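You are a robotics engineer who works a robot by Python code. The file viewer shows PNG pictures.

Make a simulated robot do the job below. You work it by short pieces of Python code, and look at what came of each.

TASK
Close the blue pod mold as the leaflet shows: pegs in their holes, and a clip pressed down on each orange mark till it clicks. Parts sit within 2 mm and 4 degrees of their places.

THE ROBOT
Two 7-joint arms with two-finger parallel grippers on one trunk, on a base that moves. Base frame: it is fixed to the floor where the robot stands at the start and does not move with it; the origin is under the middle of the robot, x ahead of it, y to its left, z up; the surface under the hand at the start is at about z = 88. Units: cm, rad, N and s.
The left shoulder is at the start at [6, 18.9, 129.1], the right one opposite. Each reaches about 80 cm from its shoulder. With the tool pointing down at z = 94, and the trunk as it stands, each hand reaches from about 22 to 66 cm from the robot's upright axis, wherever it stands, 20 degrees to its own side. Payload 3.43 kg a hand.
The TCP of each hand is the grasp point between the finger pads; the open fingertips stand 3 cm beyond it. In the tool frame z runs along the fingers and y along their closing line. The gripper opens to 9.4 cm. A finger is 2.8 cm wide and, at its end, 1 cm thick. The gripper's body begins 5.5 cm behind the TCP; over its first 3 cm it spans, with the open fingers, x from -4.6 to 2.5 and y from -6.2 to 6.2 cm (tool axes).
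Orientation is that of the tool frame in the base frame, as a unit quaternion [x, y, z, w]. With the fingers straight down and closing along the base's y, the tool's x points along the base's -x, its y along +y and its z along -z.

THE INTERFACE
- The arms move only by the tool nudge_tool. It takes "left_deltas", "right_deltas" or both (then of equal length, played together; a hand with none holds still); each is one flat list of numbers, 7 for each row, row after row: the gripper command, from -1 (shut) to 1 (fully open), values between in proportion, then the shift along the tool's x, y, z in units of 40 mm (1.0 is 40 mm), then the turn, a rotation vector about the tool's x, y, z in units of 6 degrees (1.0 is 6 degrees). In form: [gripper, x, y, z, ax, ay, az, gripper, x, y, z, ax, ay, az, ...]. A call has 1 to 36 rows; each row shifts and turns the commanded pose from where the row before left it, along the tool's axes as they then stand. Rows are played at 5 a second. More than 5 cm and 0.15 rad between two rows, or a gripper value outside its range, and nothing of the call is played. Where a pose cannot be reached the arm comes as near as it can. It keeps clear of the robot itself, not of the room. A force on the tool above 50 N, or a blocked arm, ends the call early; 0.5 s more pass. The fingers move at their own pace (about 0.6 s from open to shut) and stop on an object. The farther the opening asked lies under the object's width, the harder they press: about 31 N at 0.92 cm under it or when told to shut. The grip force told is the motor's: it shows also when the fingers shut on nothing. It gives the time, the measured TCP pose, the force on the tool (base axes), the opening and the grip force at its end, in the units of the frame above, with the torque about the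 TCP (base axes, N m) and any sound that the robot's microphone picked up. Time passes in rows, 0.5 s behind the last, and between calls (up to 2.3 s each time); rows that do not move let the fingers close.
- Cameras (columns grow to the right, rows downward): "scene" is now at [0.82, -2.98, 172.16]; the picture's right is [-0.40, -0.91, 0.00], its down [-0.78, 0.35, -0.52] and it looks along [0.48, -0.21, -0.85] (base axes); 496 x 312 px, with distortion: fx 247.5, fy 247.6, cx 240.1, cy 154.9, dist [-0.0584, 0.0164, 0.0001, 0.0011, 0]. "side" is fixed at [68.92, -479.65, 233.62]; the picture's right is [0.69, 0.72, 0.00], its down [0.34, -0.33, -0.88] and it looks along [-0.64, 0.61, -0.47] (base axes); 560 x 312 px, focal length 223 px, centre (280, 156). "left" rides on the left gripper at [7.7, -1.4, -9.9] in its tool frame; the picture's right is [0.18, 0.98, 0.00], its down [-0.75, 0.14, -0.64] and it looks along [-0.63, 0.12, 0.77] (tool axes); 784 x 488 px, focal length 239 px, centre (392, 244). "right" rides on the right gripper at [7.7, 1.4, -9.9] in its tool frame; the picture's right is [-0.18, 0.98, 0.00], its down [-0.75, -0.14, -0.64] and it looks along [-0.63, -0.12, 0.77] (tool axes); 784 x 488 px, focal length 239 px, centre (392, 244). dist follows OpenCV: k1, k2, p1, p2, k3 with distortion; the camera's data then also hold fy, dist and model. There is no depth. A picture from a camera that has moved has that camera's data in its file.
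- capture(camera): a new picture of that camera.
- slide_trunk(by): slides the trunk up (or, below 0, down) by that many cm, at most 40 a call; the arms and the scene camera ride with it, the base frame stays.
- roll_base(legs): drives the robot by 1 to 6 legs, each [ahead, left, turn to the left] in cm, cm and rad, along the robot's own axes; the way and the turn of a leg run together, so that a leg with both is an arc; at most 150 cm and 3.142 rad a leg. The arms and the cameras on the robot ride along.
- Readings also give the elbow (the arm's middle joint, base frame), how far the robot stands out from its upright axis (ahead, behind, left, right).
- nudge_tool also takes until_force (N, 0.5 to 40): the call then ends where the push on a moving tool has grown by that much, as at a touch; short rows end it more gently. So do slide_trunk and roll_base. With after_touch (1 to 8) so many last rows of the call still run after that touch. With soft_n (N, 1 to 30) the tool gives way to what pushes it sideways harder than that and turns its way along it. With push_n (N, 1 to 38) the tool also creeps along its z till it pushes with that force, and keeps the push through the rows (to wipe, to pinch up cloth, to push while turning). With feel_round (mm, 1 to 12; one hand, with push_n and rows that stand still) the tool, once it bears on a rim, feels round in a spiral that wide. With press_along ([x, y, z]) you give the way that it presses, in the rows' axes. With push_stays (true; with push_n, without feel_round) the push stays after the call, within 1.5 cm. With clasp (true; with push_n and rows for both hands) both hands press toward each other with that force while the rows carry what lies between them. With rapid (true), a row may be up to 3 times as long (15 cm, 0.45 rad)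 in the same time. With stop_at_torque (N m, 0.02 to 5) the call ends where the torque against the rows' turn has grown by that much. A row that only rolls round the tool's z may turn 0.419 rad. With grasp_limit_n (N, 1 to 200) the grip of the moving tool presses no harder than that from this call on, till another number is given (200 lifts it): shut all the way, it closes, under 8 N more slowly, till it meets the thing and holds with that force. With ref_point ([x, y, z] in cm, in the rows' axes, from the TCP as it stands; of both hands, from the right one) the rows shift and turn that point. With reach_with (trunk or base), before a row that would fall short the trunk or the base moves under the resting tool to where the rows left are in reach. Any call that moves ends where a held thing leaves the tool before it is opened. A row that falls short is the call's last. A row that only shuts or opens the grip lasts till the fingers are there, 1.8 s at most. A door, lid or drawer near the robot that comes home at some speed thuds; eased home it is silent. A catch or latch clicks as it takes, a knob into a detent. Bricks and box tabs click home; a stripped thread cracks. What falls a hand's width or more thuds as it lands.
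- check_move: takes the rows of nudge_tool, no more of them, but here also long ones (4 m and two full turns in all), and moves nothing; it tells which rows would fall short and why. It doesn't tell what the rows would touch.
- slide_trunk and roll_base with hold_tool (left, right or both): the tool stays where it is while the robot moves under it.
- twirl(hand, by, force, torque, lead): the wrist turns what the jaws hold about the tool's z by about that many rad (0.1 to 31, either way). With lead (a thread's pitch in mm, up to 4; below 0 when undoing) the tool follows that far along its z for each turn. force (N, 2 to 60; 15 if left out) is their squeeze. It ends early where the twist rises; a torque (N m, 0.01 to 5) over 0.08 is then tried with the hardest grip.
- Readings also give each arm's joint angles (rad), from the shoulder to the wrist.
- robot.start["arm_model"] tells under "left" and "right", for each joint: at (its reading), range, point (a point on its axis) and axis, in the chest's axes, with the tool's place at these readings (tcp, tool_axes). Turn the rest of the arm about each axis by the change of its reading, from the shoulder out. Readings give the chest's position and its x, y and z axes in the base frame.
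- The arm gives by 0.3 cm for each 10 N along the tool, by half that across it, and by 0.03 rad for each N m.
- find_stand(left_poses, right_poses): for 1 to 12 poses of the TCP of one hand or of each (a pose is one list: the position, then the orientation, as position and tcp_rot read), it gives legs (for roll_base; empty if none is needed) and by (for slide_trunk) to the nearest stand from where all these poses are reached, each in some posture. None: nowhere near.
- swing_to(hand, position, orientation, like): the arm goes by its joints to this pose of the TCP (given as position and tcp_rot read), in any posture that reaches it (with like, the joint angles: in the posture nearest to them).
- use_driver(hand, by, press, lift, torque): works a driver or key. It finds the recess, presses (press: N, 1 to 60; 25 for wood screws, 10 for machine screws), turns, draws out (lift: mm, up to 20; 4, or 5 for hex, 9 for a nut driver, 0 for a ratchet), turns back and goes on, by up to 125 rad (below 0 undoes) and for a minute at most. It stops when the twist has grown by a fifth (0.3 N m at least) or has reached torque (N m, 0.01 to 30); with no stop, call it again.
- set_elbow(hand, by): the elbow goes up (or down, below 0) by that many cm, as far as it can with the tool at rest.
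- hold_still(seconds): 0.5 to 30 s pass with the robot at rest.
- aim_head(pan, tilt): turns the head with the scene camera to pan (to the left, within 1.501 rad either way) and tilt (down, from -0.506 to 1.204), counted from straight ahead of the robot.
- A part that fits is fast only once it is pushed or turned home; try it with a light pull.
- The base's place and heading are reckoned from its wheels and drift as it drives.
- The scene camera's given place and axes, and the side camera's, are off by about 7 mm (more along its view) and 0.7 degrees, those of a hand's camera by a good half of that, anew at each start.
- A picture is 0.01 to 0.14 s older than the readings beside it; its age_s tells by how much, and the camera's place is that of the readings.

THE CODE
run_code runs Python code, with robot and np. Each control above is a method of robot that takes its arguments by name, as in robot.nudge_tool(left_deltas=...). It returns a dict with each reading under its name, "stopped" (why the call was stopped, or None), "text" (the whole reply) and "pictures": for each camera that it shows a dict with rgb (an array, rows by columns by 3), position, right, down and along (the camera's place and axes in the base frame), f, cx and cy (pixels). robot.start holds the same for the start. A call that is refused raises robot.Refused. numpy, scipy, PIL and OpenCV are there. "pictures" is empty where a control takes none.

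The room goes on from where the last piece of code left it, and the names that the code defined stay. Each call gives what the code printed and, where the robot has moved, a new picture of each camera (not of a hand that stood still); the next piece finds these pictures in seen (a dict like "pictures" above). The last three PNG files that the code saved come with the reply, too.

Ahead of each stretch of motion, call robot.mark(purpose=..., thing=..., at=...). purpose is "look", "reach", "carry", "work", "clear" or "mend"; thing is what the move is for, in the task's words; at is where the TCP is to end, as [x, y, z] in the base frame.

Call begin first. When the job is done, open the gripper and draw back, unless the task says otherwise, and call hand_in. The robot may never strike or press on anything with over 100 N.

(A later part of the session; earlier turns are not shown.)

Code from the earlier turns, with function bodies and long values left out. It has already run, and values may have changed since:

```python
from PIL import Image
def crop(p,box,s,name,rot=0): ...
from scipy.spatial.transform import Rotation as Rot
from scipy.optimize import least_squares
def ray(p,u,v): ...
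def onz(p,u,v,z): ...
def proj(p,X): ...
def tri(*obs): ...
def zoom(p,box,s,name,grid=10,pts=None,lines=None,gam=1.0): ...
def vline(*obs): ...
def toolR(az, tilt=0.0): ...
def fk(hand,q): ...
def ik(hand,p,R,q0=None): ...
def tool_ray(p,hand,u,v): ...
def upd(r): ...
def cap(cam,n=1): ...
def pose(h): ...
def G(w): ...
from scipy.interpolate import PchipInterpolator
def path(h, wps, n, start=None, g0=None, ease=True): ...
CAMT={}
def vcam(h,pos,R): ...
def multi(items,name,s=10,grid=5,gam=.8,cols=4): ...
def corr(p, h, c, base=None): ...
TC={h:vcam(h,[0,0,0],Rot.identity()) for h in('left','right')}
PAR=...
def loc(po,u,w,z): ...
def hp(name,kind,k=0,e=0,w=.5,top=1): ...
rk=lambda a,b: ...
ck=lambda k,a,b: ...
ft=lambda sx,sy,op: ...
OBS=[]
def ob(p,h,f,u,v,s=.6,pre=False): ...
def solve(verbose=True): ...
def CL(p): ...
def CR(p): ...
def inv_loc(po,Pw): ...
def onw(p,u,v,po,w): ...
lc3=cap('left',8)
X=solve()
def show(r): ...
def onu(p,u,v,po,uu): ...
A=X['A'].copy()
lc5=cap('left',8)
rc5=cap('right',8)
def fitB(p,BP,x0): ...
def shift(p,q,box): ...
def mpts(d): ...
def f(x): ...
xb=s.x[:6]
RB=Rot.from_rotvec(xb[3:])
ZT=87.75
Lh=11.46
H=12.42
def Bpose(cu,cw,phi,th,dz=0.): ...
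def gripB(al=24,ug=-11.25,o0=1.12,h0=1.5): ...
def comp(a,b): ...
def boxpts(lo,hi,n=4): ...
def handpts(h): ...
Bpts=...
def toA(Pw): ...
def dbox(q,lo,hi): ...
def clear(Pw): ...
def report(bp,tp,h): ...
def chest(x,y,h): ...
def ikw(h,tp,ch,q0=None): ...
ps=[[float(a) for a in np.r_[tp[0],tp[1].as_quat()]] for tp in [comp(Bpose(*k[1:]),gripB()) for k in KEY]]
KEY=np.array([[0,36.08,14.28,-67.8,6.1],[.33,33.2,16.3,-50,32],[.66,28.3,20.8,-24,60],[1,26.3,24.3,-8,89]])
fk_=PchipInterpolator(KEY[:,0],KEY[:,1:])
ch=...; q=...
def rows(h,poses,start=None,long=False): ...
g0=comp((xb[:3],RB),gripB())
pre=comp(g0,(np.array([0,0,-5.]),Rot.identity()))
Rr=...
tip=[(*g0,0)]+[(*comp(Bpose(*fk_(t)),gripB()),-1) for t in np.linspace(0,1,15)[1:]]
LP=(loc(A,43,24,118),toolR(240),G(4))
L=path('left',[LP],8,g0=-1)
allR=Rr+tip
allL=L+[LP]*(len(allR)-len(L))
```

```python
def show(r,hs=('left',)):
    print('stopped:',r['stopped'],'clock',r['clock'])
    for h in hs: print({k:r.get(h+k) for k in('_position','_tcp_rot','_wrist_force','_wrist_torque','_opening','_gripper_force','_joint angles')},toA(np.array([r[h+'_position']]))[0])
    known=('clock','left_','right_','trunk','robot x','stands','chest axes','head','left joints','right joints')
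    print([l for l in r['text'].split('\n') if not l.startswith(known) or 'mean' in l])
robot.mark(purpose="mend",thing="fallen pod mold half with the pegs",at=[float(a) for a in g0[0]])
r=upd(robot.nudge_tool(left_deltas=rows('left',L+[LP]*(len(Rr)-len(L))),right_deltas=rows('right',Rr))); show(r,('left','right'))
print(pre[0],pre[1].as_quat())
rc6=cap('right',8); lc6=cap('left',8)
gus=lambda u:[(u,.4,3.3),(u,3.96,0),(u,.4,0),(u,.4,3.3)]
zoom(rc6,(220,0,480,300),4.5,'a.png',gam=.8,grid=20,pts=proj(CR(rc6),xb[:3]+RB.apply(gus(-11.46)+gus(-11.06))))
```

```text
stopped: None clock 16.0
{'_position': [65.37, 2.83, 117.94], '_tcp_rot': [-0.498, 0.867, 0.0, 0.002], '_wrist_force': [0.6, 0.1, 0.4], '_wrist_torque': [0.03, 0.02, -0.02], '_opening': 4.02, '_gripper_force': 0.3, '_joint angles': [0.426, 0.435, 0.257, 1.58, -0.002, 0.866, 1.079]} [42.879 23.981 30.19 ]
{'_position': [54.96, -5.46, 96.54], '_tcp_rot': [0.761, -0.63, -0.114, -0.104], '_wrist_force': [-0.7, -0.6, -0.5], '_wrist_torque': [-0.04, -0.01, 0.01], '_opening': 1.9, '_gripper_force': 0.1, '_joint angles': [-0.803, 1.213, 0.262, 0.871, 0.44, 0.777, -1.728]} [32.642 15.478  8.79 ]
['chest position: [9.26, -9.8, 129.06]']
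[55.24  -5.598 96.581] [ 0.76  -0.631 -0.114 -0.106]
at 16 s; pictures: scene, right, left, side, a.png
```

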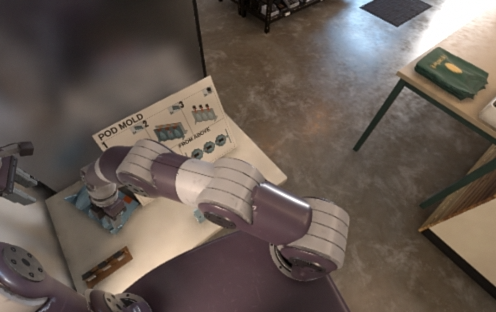

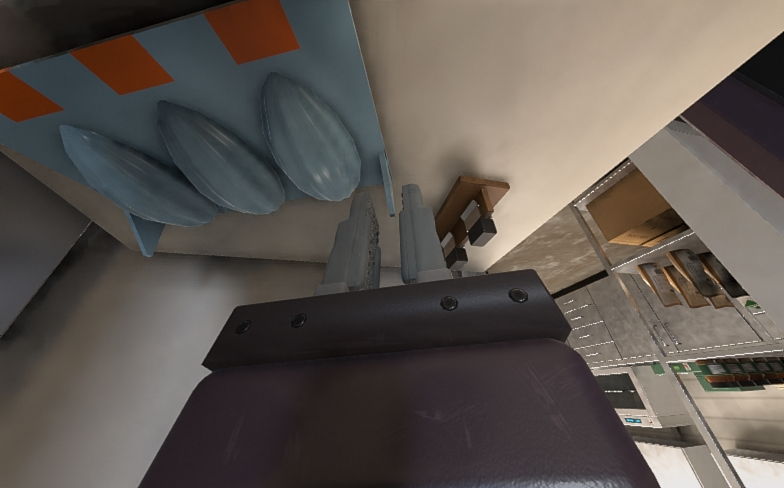

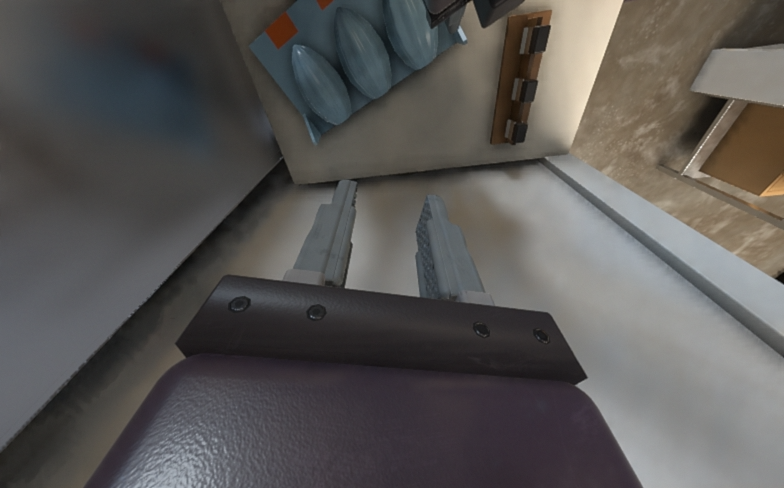

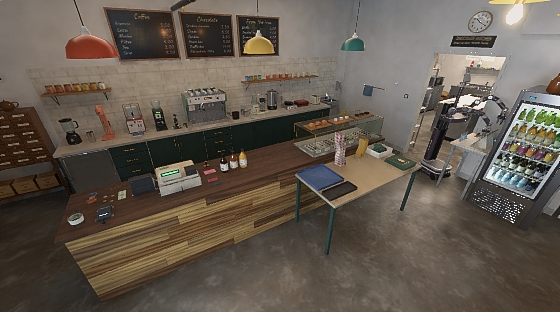

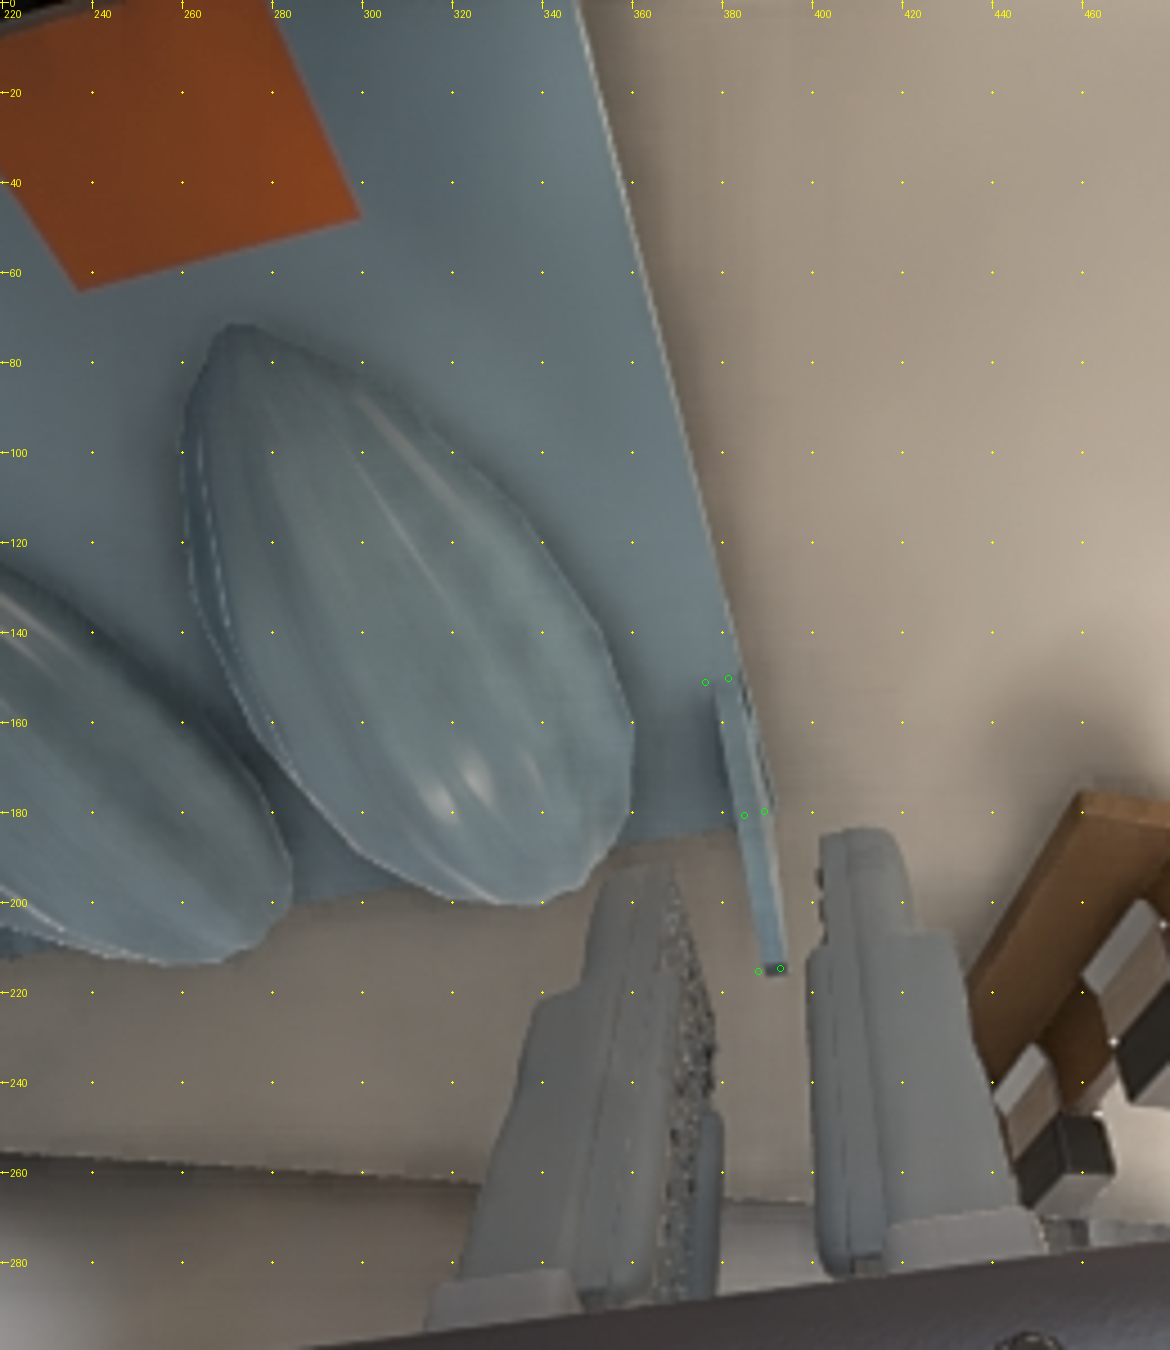

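```python
zoom(rc6,(0,0,240,270),5,'a.png',gam=.7,grid=10)
multi([(rc6,(385,165),24),(rc6,(385,205),24),(rc6,(480,195),32),(rc6,(470,245),32)],'b.png',s=10,grid=10,cols=2)
zoom(lc6,(420,0,570,160),7,'c.png',gam=.7)
```

```text
at 16 s; pictures: a.png, b.png, c.png
```

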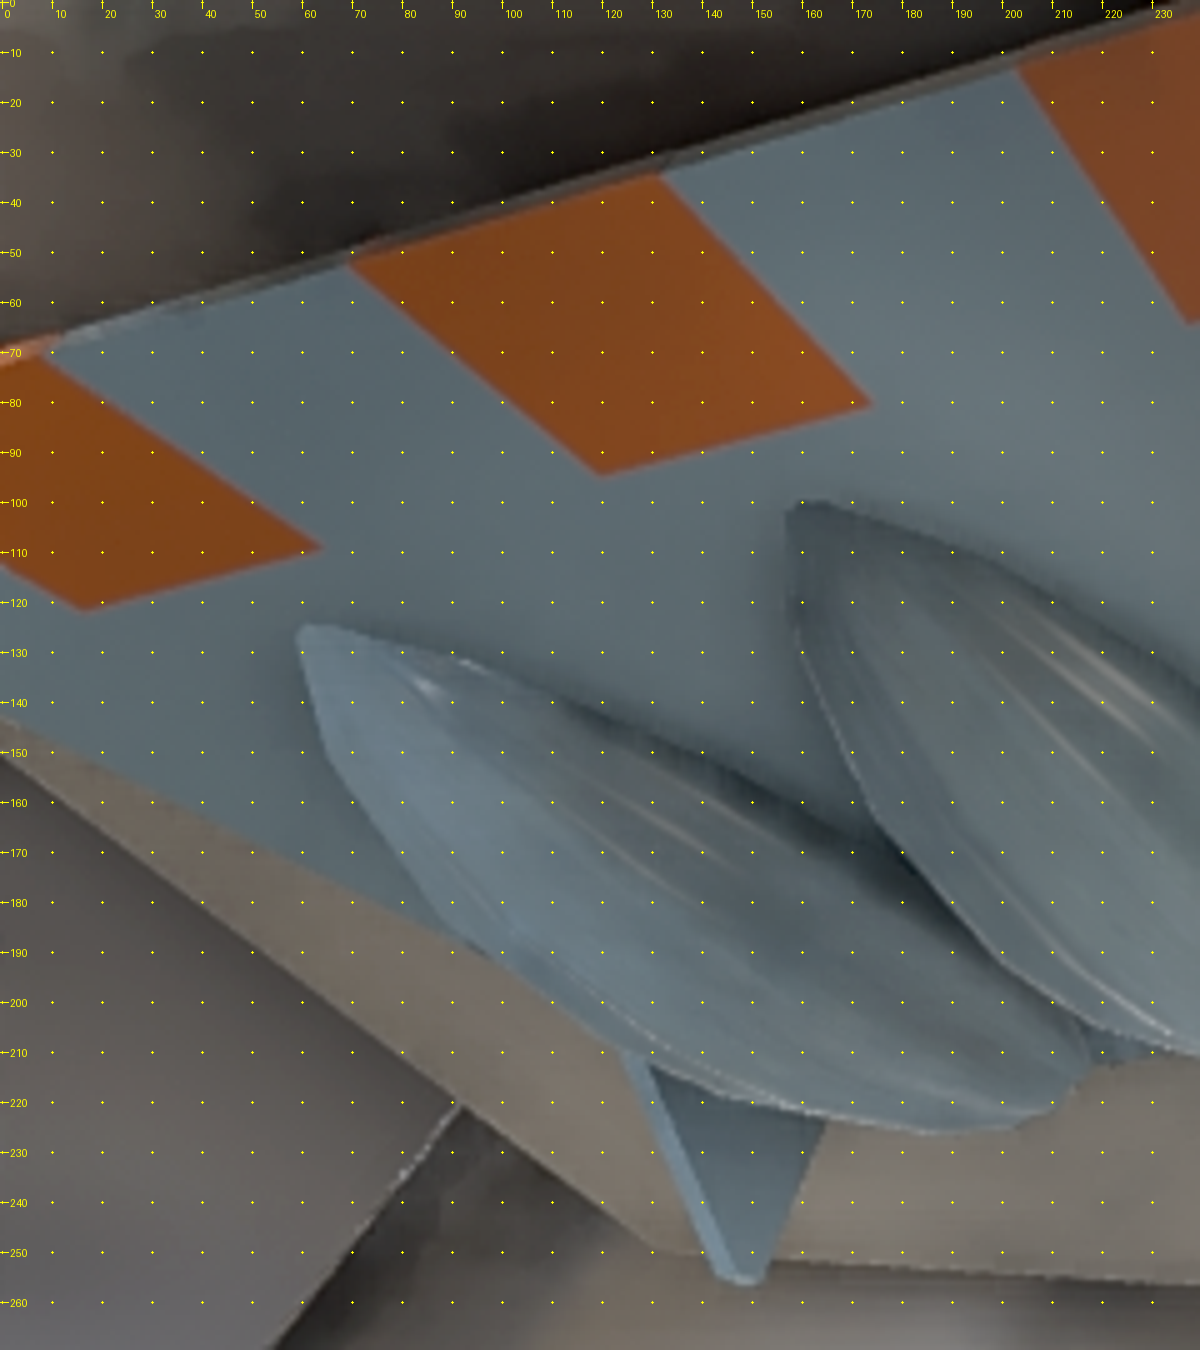

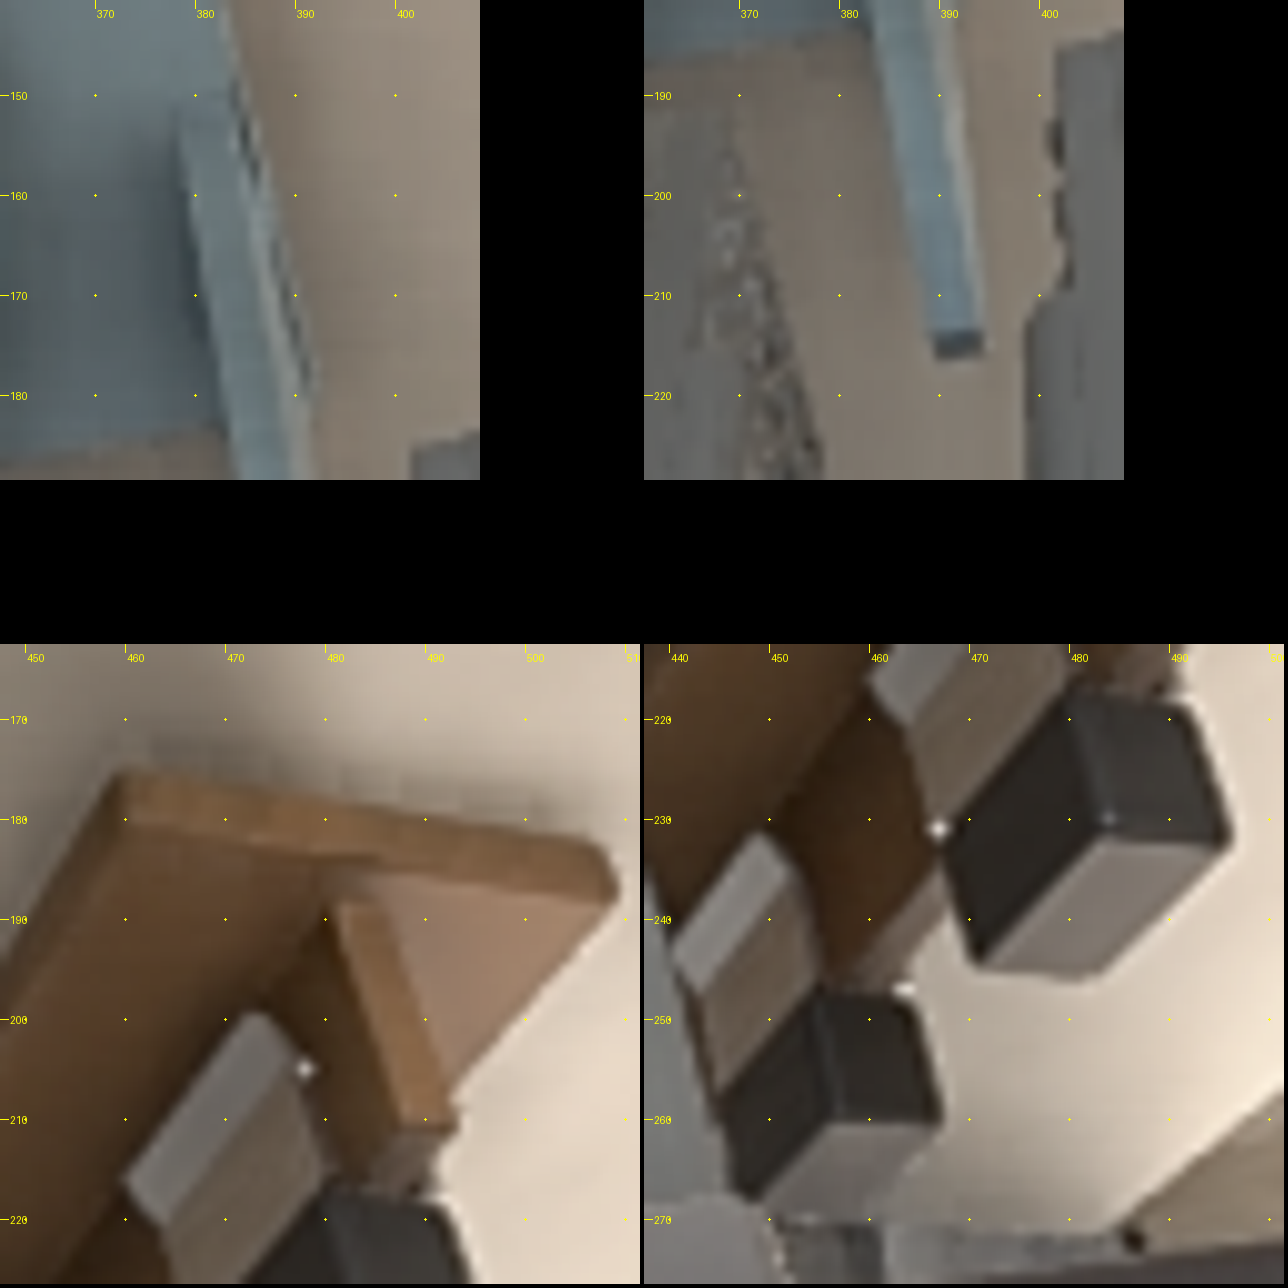

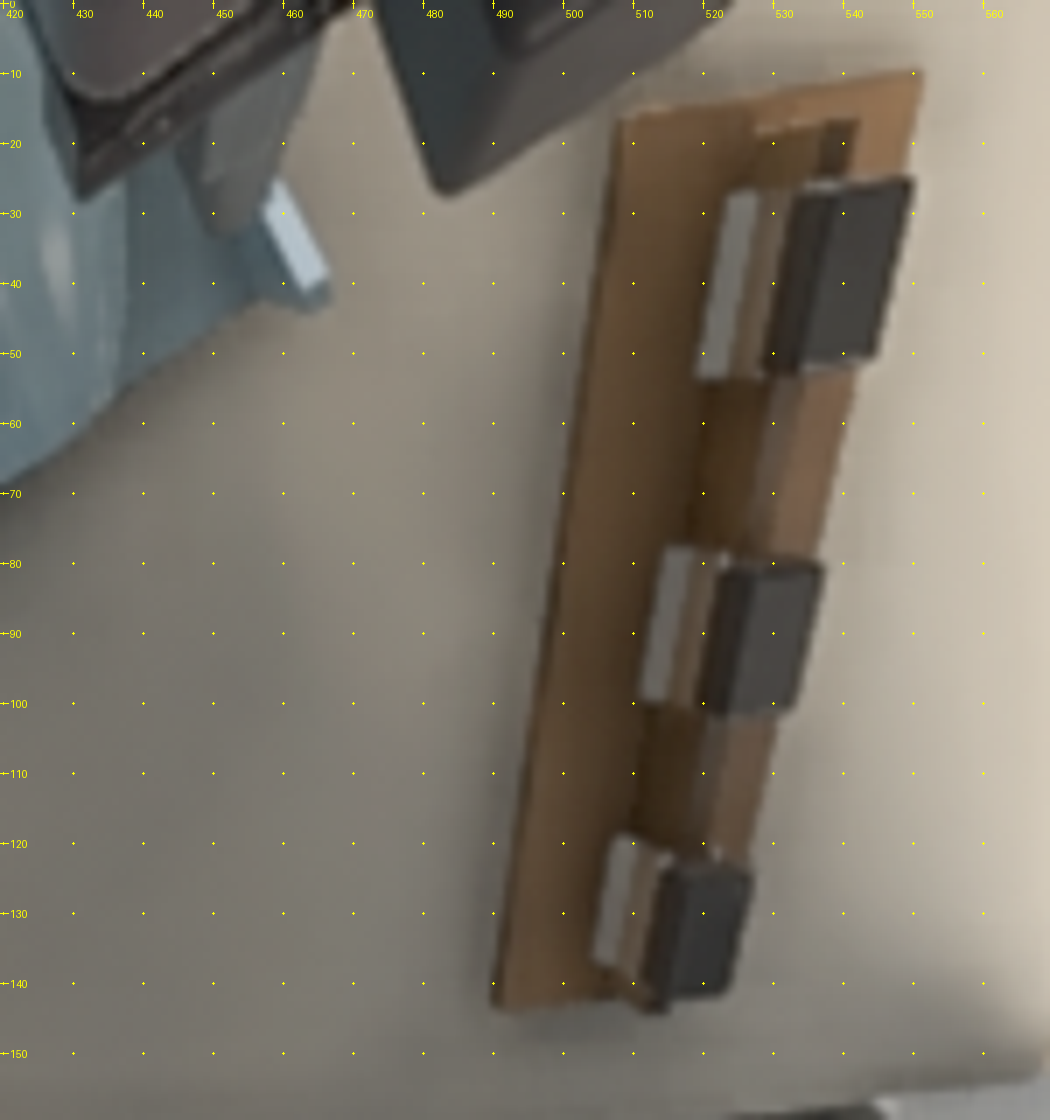

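```python
PAR['BL']=(xb.copy(),[1,1,1,.1,.1,.1]); PAR['mold2']=([10.45,3.96,3.3],[.3,.3,.3])
def bl(fn,name='BL'):
    def f(x):
        Lh,H,t,pi,mh=x['mold']; hm,fo,fh=x['mold2']
        k='_R'+name
        if k not in x: x[k]=Rot.from_rotvec(x[name][3:]).as_matrix()
        return x[name][:3]+x[k]@np.array(eval(fn,dict(L=Lh,H=H,t=t,p=pi,m=mh,hm=hm,fo=fo,fh=fh)),float)
    fn=compile(fn,'f','eval'); return f
for e,u,v in [('-L,t,H',384.3,14),('-p-m,t,H',365.3,35.3),('-p-m,t,hm',377.7,53.5),('-p+m,t,hm',357,76.3),('-p+m,t,H',344.5,60),('-m,t,H',323.5,84.3),('-m,t,hm',336.5,99),('m,t,hm',319.5,117.7),('m,t,H',306.7,104.5),('p-m,t,H',290,125),('p-m,t,hm',302.7,137),('p+m,t,hm',288.2,152.3),('p+m,t,H',275.8,141.7),('L,t,H',264.8,155),('-L+.25,fo,0',449.5,121),('L-.25,fo,0',329.8,219.5)]: ob(lc5,'left',bl(e),u,v)
for e,u,v in [('-p-m,t,hm',300,47.5),('-p+m,t,hm',237.3,64.6),('-p+m,t,H',203,13.5),('-m,t,H',131.7,34.7),('-m,t,hm',174.2,80.3),('m,t,hm',119.7,94.7),('m,t,H',68.3,52.7),('p-m,t,hm',64.3,109),('p+m,t,hm',16.3,121.8),('p-m,t,H',7.5,70.8),('-L+.25,fo,0',392,216.3),('L-.25,fo,0',149.5,256.7),('-L+.25,t,fh',381,150.5),('-L,t,0',391.8,182)]: ob(rc6,'right',bl(e),u,v)
ob(lc6,'left',bl('-L+.25,fo,0'),466,43)
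for a in [(rk(-1,1),459.7,180),(rk(-1,-1),509.5,188.3),(ck(0,-1,1),484,231.5),(ck(0,-1,-1),496.3,232.7),(ck(0,1,1),470.7,245),(ck(0,1,-1),482,246.3),(ck(1,-1,1),456.5,260.3),(ck(1,-1,-1),467.5,260.3)]: ob(rc6,'right',*a)
for a in [(rk(-1,1),508,16),(rk(-1,-1),551.3,9.3),(rk(1,1),490.3,144),(ck(0,-1,-1),550.3,24.7),(ck(0,1,-1),544.8,50.8),(ck(1,-1,-1),537.3,80.3),(ck(1,1,-1),533,101.3),(ck(2,-1,-1),527,124.5),(ck(2,1,-1),523.3,141.7)]: ob(lc6,'left',*a)
for a in [(rk(-1,1),488,85.8),(rk(-1,-1),529.5,71.5),(rk(1,1),492,188.3),(ck(0,-1,-1),528,93.5),(ck(0,1,-1),527,114.7),(ck(1,1,-1),525.7,155.5),(ck(2,1,-1),523.8,188.5)]: ob(lc5,'left',*a)
for a in [(rk(1,1),644,171.3),(ck(1,1,1),748.3,105.5),(ck(1,1,-1),771,97),(ck(2,-1,-1),750.3,137.5),(ck(2,1,1),718.3,170),(ck(2,1,-1),737,163.7)]: ob(lc3,'left',*a)
for a in [(hp('A','m',-1,-1),536.5,158.2),(hp('A','m',-1,1),560.7,162.3),(hp('A','m',0,-1),585,166.3),(hp('A','m',0,1),608,170),(hp('A','m',1,-1),631.3,174.3),(hp('A','m',1,1),653.5,178),(hp('A','end',1),670.5,181),(rk(-1,-1),702.5,187),(rk(1,-1),764.5,199.7),(rk(-1,1),680.3,208.3)]: ob(rc5,'right',*a)
ob(TC['right'],'right',ft(1,1,1.9),401.5,185.3); ob(TC['right'],'right',ft(1,-1,1.9),368.7,191.3)
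def solve(verbose=True):
    pics={}
    for o in OBS: pics.setdefault(id(o[0]),[]).append(o)
    for i,l in pics.items():
        if 'rgb' in l[0][0]: PAR.setdefault(i,(np.zeros(6),[.04]*3+[.002]*3))
    ks=list(PAR); x0=np.concatenate([np.array(PAR[k][0],float) for k in ks]); sg=np.concatenate([np.array(PAR[k][1],float) for k in ks])
    xs=np.concatenate([np.array(X.get(k,PAR[k][0]),float) for k in ks])
    def un(v):
        d={};i=0
        for k in ks: n=len(PAR[k][0]); d[k]=v[i:i+n]; i+=n
        return d
    def res(v):
        x=un(v); o=[]
        for i,l in pics.items():
            p,h=l[0][:2]; c=corr(p,h,x['cl' if h=='left' else 'cr']+x.get(i,0),x['b0'] if l[0][6] else None)
            o.append(((proj(c,[a[2](x) for a in l])-[a[3:5] for a in l])/np.array([a[5] for a in l])[:,None]).ravel())
        return np.r_[np.concatenate(o),(bl0(x)[2]-x['zt'][0])/.03,(v-x0)/sg]
    s=least_squares(res,xs,x_scale=sg,loss='soft_l1',max_nfev=12); sd=un(np.sqrt(np.diag(np.linalg.inv(s.jac.T@s.jac)))); x=un(s.x)
    OO=[a for l in pics.values() for a in l]; e=s.fun[:2*len(OO)].reshape(-1,2)
    if verbose:
        for k in ks:
            if isinstance(k,str): print(k,x[k],'+-',sd[k])
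        print('rms',np.sqrt((e**2).mean()),[(OO[i][3:5],e[i]) for i in range(len(e)) if np.abs(e[i]).max()>2])
    return x
bl0=bl('-L,0,0')
X=solve(); print(X[id(rc6)])
def CL(p): return corr(p,'left',X['cl']+X.get(id(p),0))
def CR(p): return corr(p,'right',X['cr']+X.get(id(p),0))
BLp=(X['BL'][:3],Rot.from_rotvec(X['BL'][3:]))
def onplane(c,u,v,bp,ax,val):
    o,d=ray(c,u,v); o=bp[1].inv().apply(o-bp[0]); d=bp[1].inv().apply(d); return o+d*(val-o[ax])/d[ax]
print('pod edge',[onplane(CR(rc6),*q,BLp,1,.45) for q in [(274,71),(300,83),(325,104),(340,121),(353,139),(360,160),(359,180)]])
print(BLp[1].as_euler('ZYX',degrees=True),toA(bl0(X)[None]))
```

```text
cl [ 0.118  0.299  0.248 -0.001 -0.006 -0.008] +- [0.058 0.034 0.081 0.002 0.002 0.002]
cr [ 0.19   0.305 -0.129 -0.    -0.006  0.006] +- [0.07  0.04  0.087 0.002 0.003 0.002]
b0 [ 0.054 -0.15  -0.003] +- [0.096 0.132 0.002]
fin [1.376 2.997 0.045] +- [0.024 0.049 0.017]
zt [87.931] +- [0.114]
mold [11.462 12.378  0.399  7.009  1.694] +- [0.036 0.054 0.071 0.024 0.01 ]
A [ 33.034 -34.331  78.221] +- [0.071 0.061 0.169]
B [71.044 -4.415 42.254] +- [0.06  0.06  0.207]
rack [47.792  5.721 77.412  7.421  2.436  0.332] +- [0.05  0.07  0.172 0.031 0.022 0.095]
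clip [ 1.089  0.609  4.748 -5.027 -0.038  4.928] +- [0.013 0.011 0.083 0.038 0.036 0.041]
BL [65.685  0.158 88.1    1.483  0.123  0.16 ] +- [0.059 0.076 0.126 0.007 0.004 0.003]
mold2 [10.392  3.969  3.328] +- [0.052 0.076 0.126]
rms 0.9241944427674258 [((464.7, 174.3), array([2.253, 0.439])), ((511.9, 130.8), array([2.059, 0.138])), ((411.2, 125.3), array([-0.476, -2.686])), ((771, 97), array([2.377, 0.043])), ((750.3, 137.5), array([ 2.578, -0.139])), ((737, 163.7), array([2.15 , 0.544])), ((149.5, 256.7), array([-2.73 , -0.441])), ((459.7, 180), array([ 0.411, -4.069])), ((509.5, 188.3), array([-0.417, -5.442])), ((484, 231.5), array([-0.634, -2.363])), ((496.3, 232.7), array([ 0.631, -2.119])), ((456.5, 260.3), array([ 0.337, -2.234])), ((536.5, 158.2), array([0.793, 2.086])), ((585, 166.3), array([0.954, 2.161])), ((608, 170), array([0.467, 2.337])), ((702.5, 187), array([0.889, 2.216]))]
[ 0.005 -0.002  0.001  0.     0.    -0.   ]
pod edge [array([-6.933,  0.45 ,  9.752]), array([-7.928,  0.45 ,  8.933]), array([-8.754,  0.45 ,  7.556]), array([-9.214,  0.45 ,  6.329]), array([-9.59 ,  0.45 ,  4.865]), array([-9.518,  0.45 ,  2.97 ]), array([-8.817,  0.45 ,  0.927])]
[10.484 -0.928 85.161] [[35.989 14.225  0.165]]
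at 16 s; pictures: none, as the robot has not moved
```

```python
import time
_ls=least_squares
def gn(res,xs,sg,it=8):
    v=xs.copy()
    for i in range(it):
        r=res(v)
        if i in(0,2,5): J=np.stack([(res(v+np.eye(len(v))[k]*sg[k]*1e-3)-r)/1e-3 for k in range(len(v))],1)
        w=(1+(r/1.5)**2)**-.25
        v=v-sg*np.linalg.lstsq(J*w[:,None],r*w,rcond=None)[0]
    return v,res(v),sg*np.sqrt(np.diag(np.linalg.inv(J.T@J)))
def solve(verbose=True):
    pics={}
    for o in OBS: pics.setdefault(id(o[0]),[]).append(o)
    for i,l in pics.items():
        if 'rgb' in l[0][0]: PAR.setdefault(i,(np.zeros(6),[.05]*3+[.002]*3))
    ks=list(PAR); x0=np.concatenate([np.array(PAR[k][0],float) for k in ks]); sg=np.concatenate([np.array(PAR[k][1],float) for k in ks])
    xs=np.concatenate([np.array(X.get(k,PAR[k][0]),float) for k in ks])
    def un(v):
        d={};i=0
        for k in ks: n=len(PAR[k][0]); d[k]=v[i:i+n]; i+=n
        return d
    def res(v):
        x=un(v); o=[]
        for i,l in pics.items():
            p,h=l[0][:2]; c=corr(p,h,x['cl' if h=='left' else 'cr']+x.get(i,0),x['b0'] if l[0][6] else None)
            o.append(((proj(c,[a[2](x) for a in l])-[a[3:5] for a in l])/np.array([a[5] for a in l])[:,None]).ravel())
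        return np.r_[np.concatenate(o),(bl0(x)[2]-x['zt'][0])/.03,(v-x0)/sg]
    v,fun,sd=gn(res,xs,sg); x=un(v); sd=un(sd)
    OO=[a for l in pics.values() for a in l]; e=fun[:2*len(OO)].reshape(-1,2)
    if verbose:
        for k in ks:
            if isinstance(k,str): print(k,x[k],'+-',sd[k])
        print('rms',np.sqrt((e**2).mean()),[(OO[i][3:5],e[i]) for i in range(len(e)) if np.abs(e[i]).max()>2])
    return x
t0=time.time(); X=solve(); print(X[id(rc6)],time.time()-t0)
BLp=(X['BL'][:3],Rot.from_rotvec(X['BL'][3:]))
print('pod edge',[onplane(CR(rc6),*q,BLp,1,.45) for q in [(274,71),(300,83),(325,104),(340,121),(353,139),(360,160),(359,180)]])
print(BLp[1].as_euler('ZYX',degrees=True), toA(bl0(X)[None]))
```

```text
cl [ 0.134  0.285  0.182 -0.002 -0.004 -0.006] +- [0.048 0.031 0.072 0.002 0.002 0.002]
cr [ 0.202  0.318 -0.235 -0.001 -0.005  0.006] +- [0.058 0.033 0.075 0.002 0.003 0.002]
b0 [ 0.09  -0.053 -0.006] +- [0.089 0.118 0.002]
fin [1.385 2.991 0.056] +- [0.017 0.048 0.015]
zt [87.828] +- [0.098]
mold [11.496 12.487  0.406  7.018  1.699] +- [0.029 0.042 0.061 0.02  0.008]
A [ 32.996 -34.268  78.128] +- [0.057 0.052 0.14 ]
B [71.052 -4.402 42.26 ] +- [0.049 0.05  0.169]
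rack [47.741  5.736 77.427  7.422  2.438  0.608] +- [0.045 0.062 0.145 0.023 0.017 0.069]
clip [ 1.098  0.604  4.916 -5.022 -0.009  4.978] +- [0.01  0.009 0.064 0.03  0.028 0.033]
BL [65.658  0.174 88.017  1.478  0.122  0.16 ] +- [0.052 0.065 0.108 0.005 0.003 0.003]
mold2 [10.492  3.963  3.467] +- [0.039 0.067 0.067]
rms 0.51661620010726 []
[ 0.03   0.015  0.034 -0.     0.002 -0.   ] 0.5158267021179199
pod edge [array([-6.933,  0.45 ,  9.851]), array([-7.931,  0.45 ,  9.028]), array([-8.761,  0.45 ,  7.642]), array([-9.223,  0.45 ,  6.407]), array([-9.601,  0.45 ,  4.931]), array([-9.529,  0.45 ,  3.02 ]), array([-8.825,  0.45 ,  0.959])]
[10.472 -0.945 84.827] [[35.99  14.164  0.077]]
at 16 s; pictures: none, as the robot has not moved
```

```python
ZT=87.83; Lh=11.5; H=12.5
def tpose(p,h):
    # true tool pose of a picture (with its fitted reading error)
    C=CAMT[h]; Mt=np.stack([C['right'],C['down'],C['along']],1); Mw=np.stack([p['right'],p['down'],p['along']],1)
    R=Rot.from_matrix(Mw@Mt.T); c=X.get(id(p),np.zeros(6)); R2=R*Rot.from_rotvec(c[3:])
    return np.array(p['position'])+R.apply(c[:3])-R2.apply(C['position']),R2
GB=gripB(24,-11.3,1.1,1.5); g0=comp(BLp,GB); st=tpose(rc6,'right'); print(st[0],pose('right')[0],g0[0])
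Rr=path('right',[(g0[0]+g0[1].apply([0,0,-2.6]),g0[1],G(1.25)),(*g0,G(1.25))],8,start=st)
robot.mark(purpose="mend",thing="fallen pod mold half with the pegs",at=[float(a) for a in g0[0]])
r=upd(robot.nudge_tool(right_deltas=rows('right',Rr,start=st),until_force=5)); show(r,('right',))
rc7=cap('right',8)
def inv(a): return -a[1].inv().apply(a[0]),a[1].inv()
def mk(p,bp,h): return proj(CR(p) if h=='right' else CL(p),bp[0]+bp[1].apply([[k*7+e*1.7,.4,hh] for k in(-1,0,1) for e in(-1,1) for hh in(10.5,12.5)]+[[-11.5,.4,hh] for hh in(3.5,6,9,12.5)]))
zoom(rc7,(0,0,480,300),3,'a.png',gam=.8,grid=20,pts=mk(rc7,BLp,'right'))
zoom(rc7,(320,130,440,250),9,'b.png',gam=.8,grid=10)
```

```text
[54.937 -5.695 96.582] [54.96 -5.46 96.54] [54.911 -4.215 91.9  ]
stopped: None clock 18.5
{'_position': [54.88, -4.0, 91.98], '_tcp_rot': [0.76, -0.629, -0.118, -0.112], '_wrist_force': [0.4, -0.6, 1.5], '_wrist_torque': [-0.02, 0.01, -0.02], '_opening': 1.29, '_gripper_force': 0.7, '_joint angles': [-0.826, 1.388, 0.222, 0.737, 0.464, 0.77, -1.724]} [34.055 15.102  4.15 ]
['chest position: [9.24, -9.8, 129.06]']
at 18 s; pictures: scene, right, side, a.png, b.png
```

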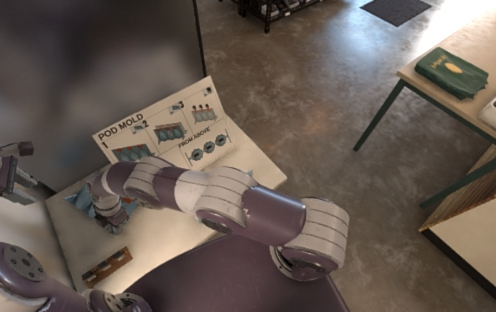

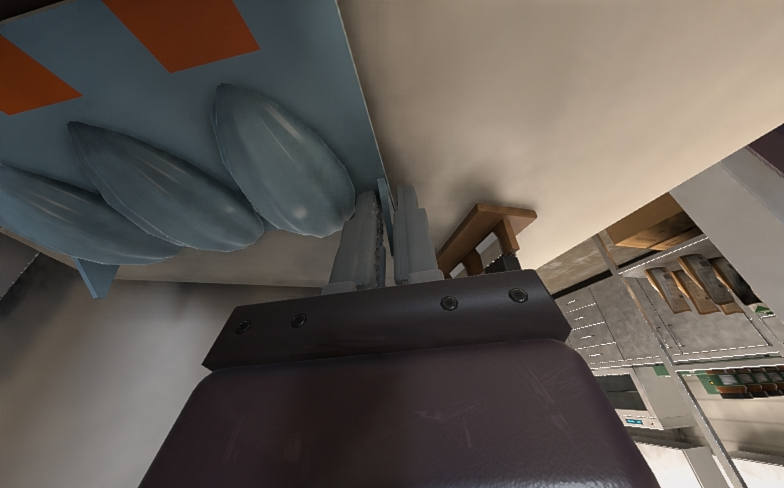

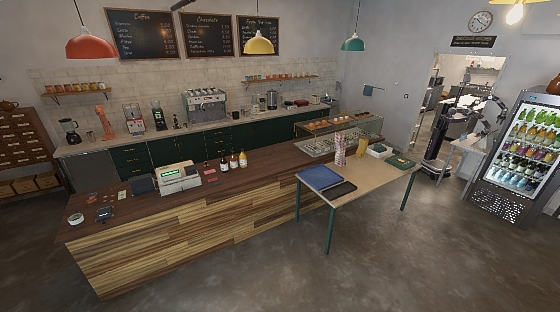

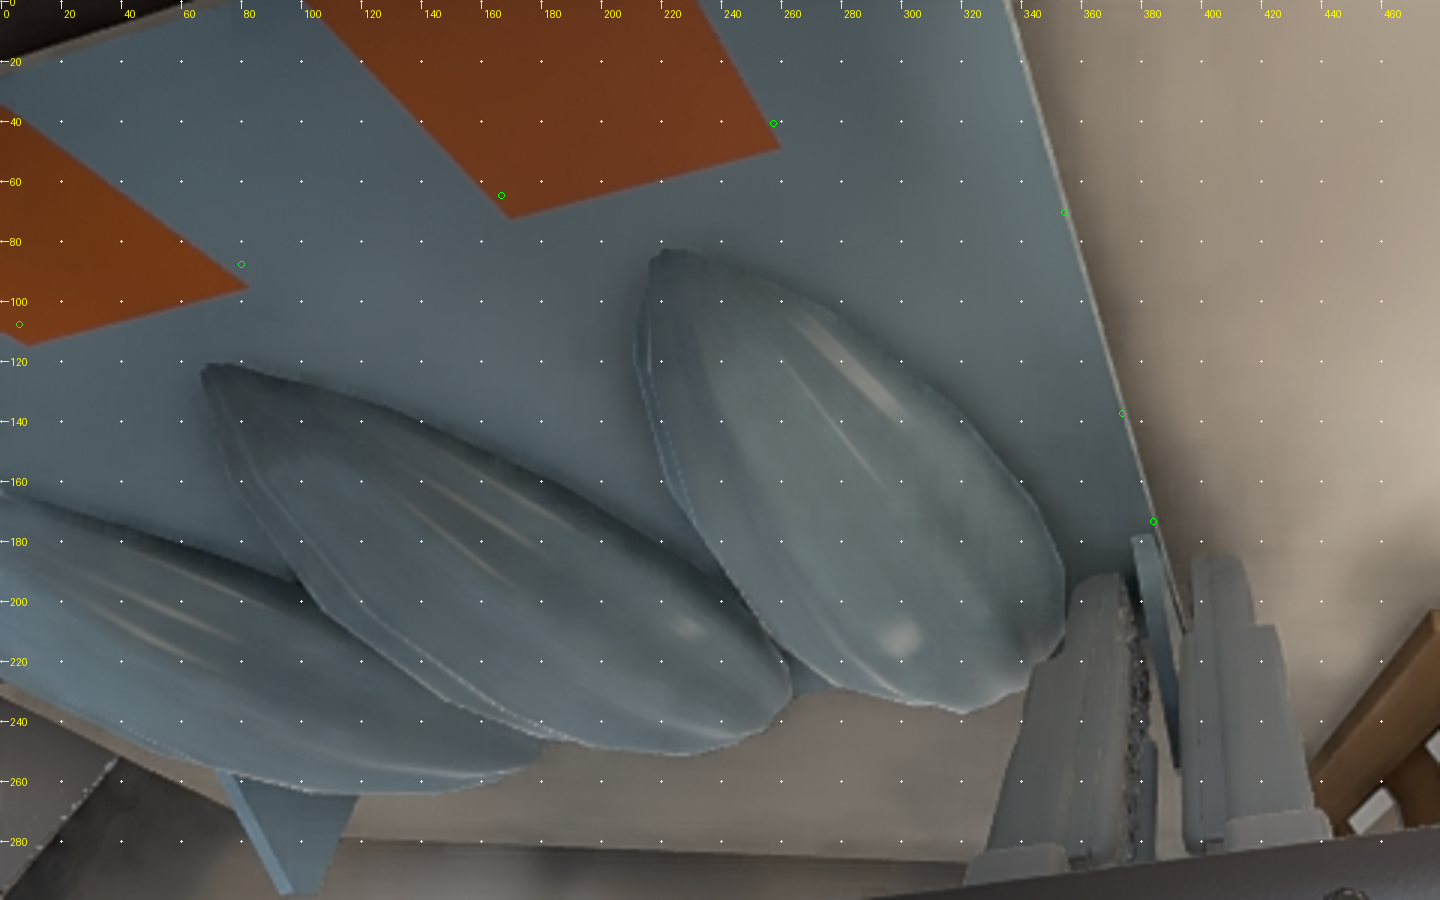

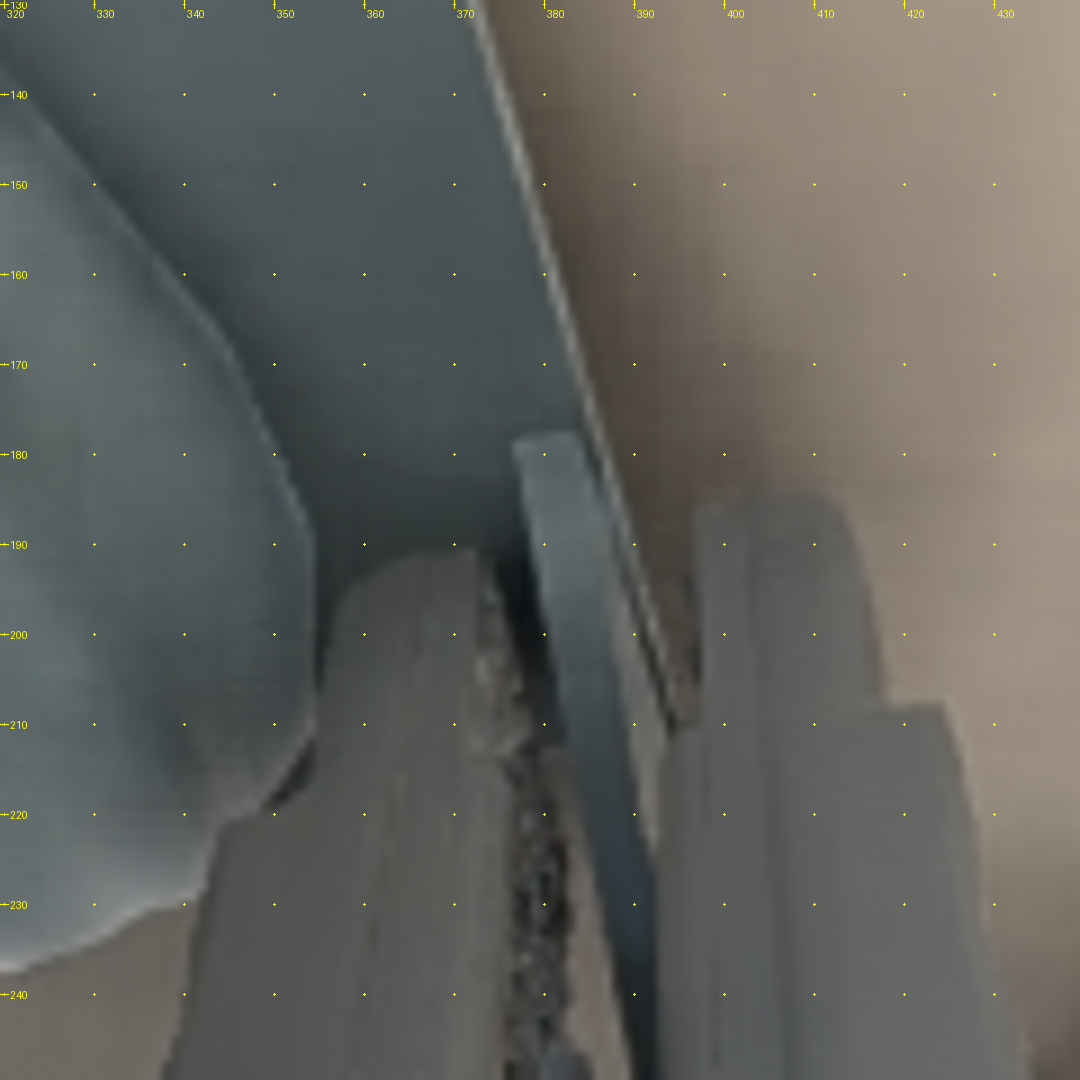

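```python
def relfit(h,pts,init,lines=()):
    c=corr(TC[h],h,X['cl' if h=='left' else 'cr'])
    def P_(x): return init[0]+x[:3],Rot.from_rotvec(x[3:])*init[1]
    def f(x):
        t,R=P_(x); o=[(proj(c,t+R.apply([a[0] for a in pts]))-[a[1] for a in pts]).ravel()/.6]
        for a,b,q in lines:
            pa,pb=proj(c,t+R.apply([a,b])); d=(pb-pa)/np.linalg.norm(pb-pa); e=np.array(q)-pa; o.append([(d[0]*e[1]-d[1]*e[0])/.6])
        return np.r_[np.concatenate(o),x[:3]/2,x[3:]/.1]
    s=least_squares(f,np.zeros(6)); print('res',np.abs(s.fun).max().round(2)); return P_(s.x)
pts7=[((-8.7,.4,10.5),(260,49)),((-5.3,.4,10.5),(169.7,72.7)),((-1.7,.4,10.5),(82.7,95.3)),((1.7,.4,10.5),(9,114.8)),((-11.25,.4,3.47),(380,178)),((11.25,3.96,0),(103.5,297.5))]
rel=relfit('right',pts7,inv(GB),[((-11.5,.4,0),(-11.5,.4,12),(334.5,2))])
g=inv(rel); print('tip in B',g[0]+g[1].apply([0,0,3]),'rot err deg',np.degrees((g[1]*GB[1].inv()).as_rotvec()))
print(tpose(rc7,'right')[0],pose('right')[0],comp(BLp,g)[0])
lc7=cap('left',8); print('B shift in left cam',shift(lc6,lc7,(245,10,330,145)),'rack',shift(lc6,lc7,(485,60,545,150)))
```

```text
res 1.71
tip in B [-11.303   1.217   1.486] rot err deg [0.613 0.155 0.19 ]
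[54.834 -4.032 92.088] [54.88 -4.   91.98] [54.902 -4.223 92.005]
B shift in left cam (array([-0.017,  0.262], dtype=float32), 0.976) rack (array([-0.297,  0.27 ], dtype=float32), 0.99)
at 18 s; pictures: none, as the robot has not moved
```

```python
KEY=np.array([[0,35.99,14.16,-67.77,5.17,-.945,0],[.33,33.6,16.2,-50.5,32,0,.15],[.66,28.5,20.8,-24,60,0,.15],[1,26.3,24.6,-8,89,0,.15]])
fk_=PchipInterpolator(KEY[:,0],KEY[:,1:])
def Bpose(cu,cw,phi,th,roll=0,dz=0.):
    R=Rot.from_euler('ZYX',[A[2]+phi,roll,90-th],degrees=True)
    return loc(A,cu,cw,ZT+dz)+R.apply([Lh,0,0]),R
print(Bpose(*fk_(0))[0],BLp[0])
gh=(g[0]+g[1].apply([0,0,.12]),g[1])
endp=comp(Bpose(*fk_(1)),gh)[0]
robot.mark(purpose="mend",thing="fallen pod mold half with the pegs",at=[float(a) for a in endp])
r=upd(robot.nudge_tool(right_deltas=[-1,0,0,.03,0,0,0, -1,0,0,0,0,0,0])); show(r,('right',))
rc8=cap('right',6)
if 0.15<r['right_opening']<0.5:
    st=comp(Bpose(*fk_(0)),gh)
    Rr=[(*comp(Bpose(*fk_(t)),gh),-1) for t in [.015,.04,.07,.105,.14,.175,.21,.235,.25]]
    r=upd(robot.nudge_tool(right_deltas=rows('right',Rr,start=st))); show(r,('right',))
    rc9=cap('right',6)
    print('slip px',shift(rc8,rc9,(100,5,300,90)),shift(rc8,rc9,(0,40,100,140)))
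    zoom(rc9,(0,0,480,310),3,'a.png',gam=.8,grid=20,pts=[a[1] for a in pts7])
    lc9=cap('left',4); Image.fromarray(lc9['rgb']).save('b.png')
```

```text
[65.658  0.177 88.02 ] [65.658  0.174 88.017]
stopped: None clock 18.9
{'_position': [54.97, -4.05, 91.98], '_tcp_rot': [0.76, -0.63, -0.118, -0.112], '_wrist_force': [1.1, -1.2, 4.0], '_wrist_torque': [0.0, 0.07, 0.0], '_opening': 0.34, '_gripper_force': 30.8, '_joint angles': [-0.824, 1.395, 0.216, 0.73, 0.463, 0.775, -1.721]} [34.024 15.201  4.15 ]
['chest position: [9.14, -9.95, 128.99]']
stopped: None clock 21.0
{'_position': [55.92, -4.33, 92.41], '_tcp_rot': [0.833, -0.553, 0.007, 0.007], '_wrist_force': [-0.2, -0.5, -0.5], '_wrist_torque': [0.05, 0.01, -0.03], '_opening': 0.34, '_gripper_force': 30.8, '_joint angles': [-0.935, 1.545, 0.052, 0.578, -0.024, 0.97, -1.478]} [33.944 16.188  4.58 ]
['chest position: [9.18, -9.93, 128.98]']
slip px (array([ 0.476, -0.672], dtype=float32), 0.754) (array([-0.501,  0.047], dtype=float32), 0.96)
at 21 s; pictures: scene, right, side, a.png, b.png
```

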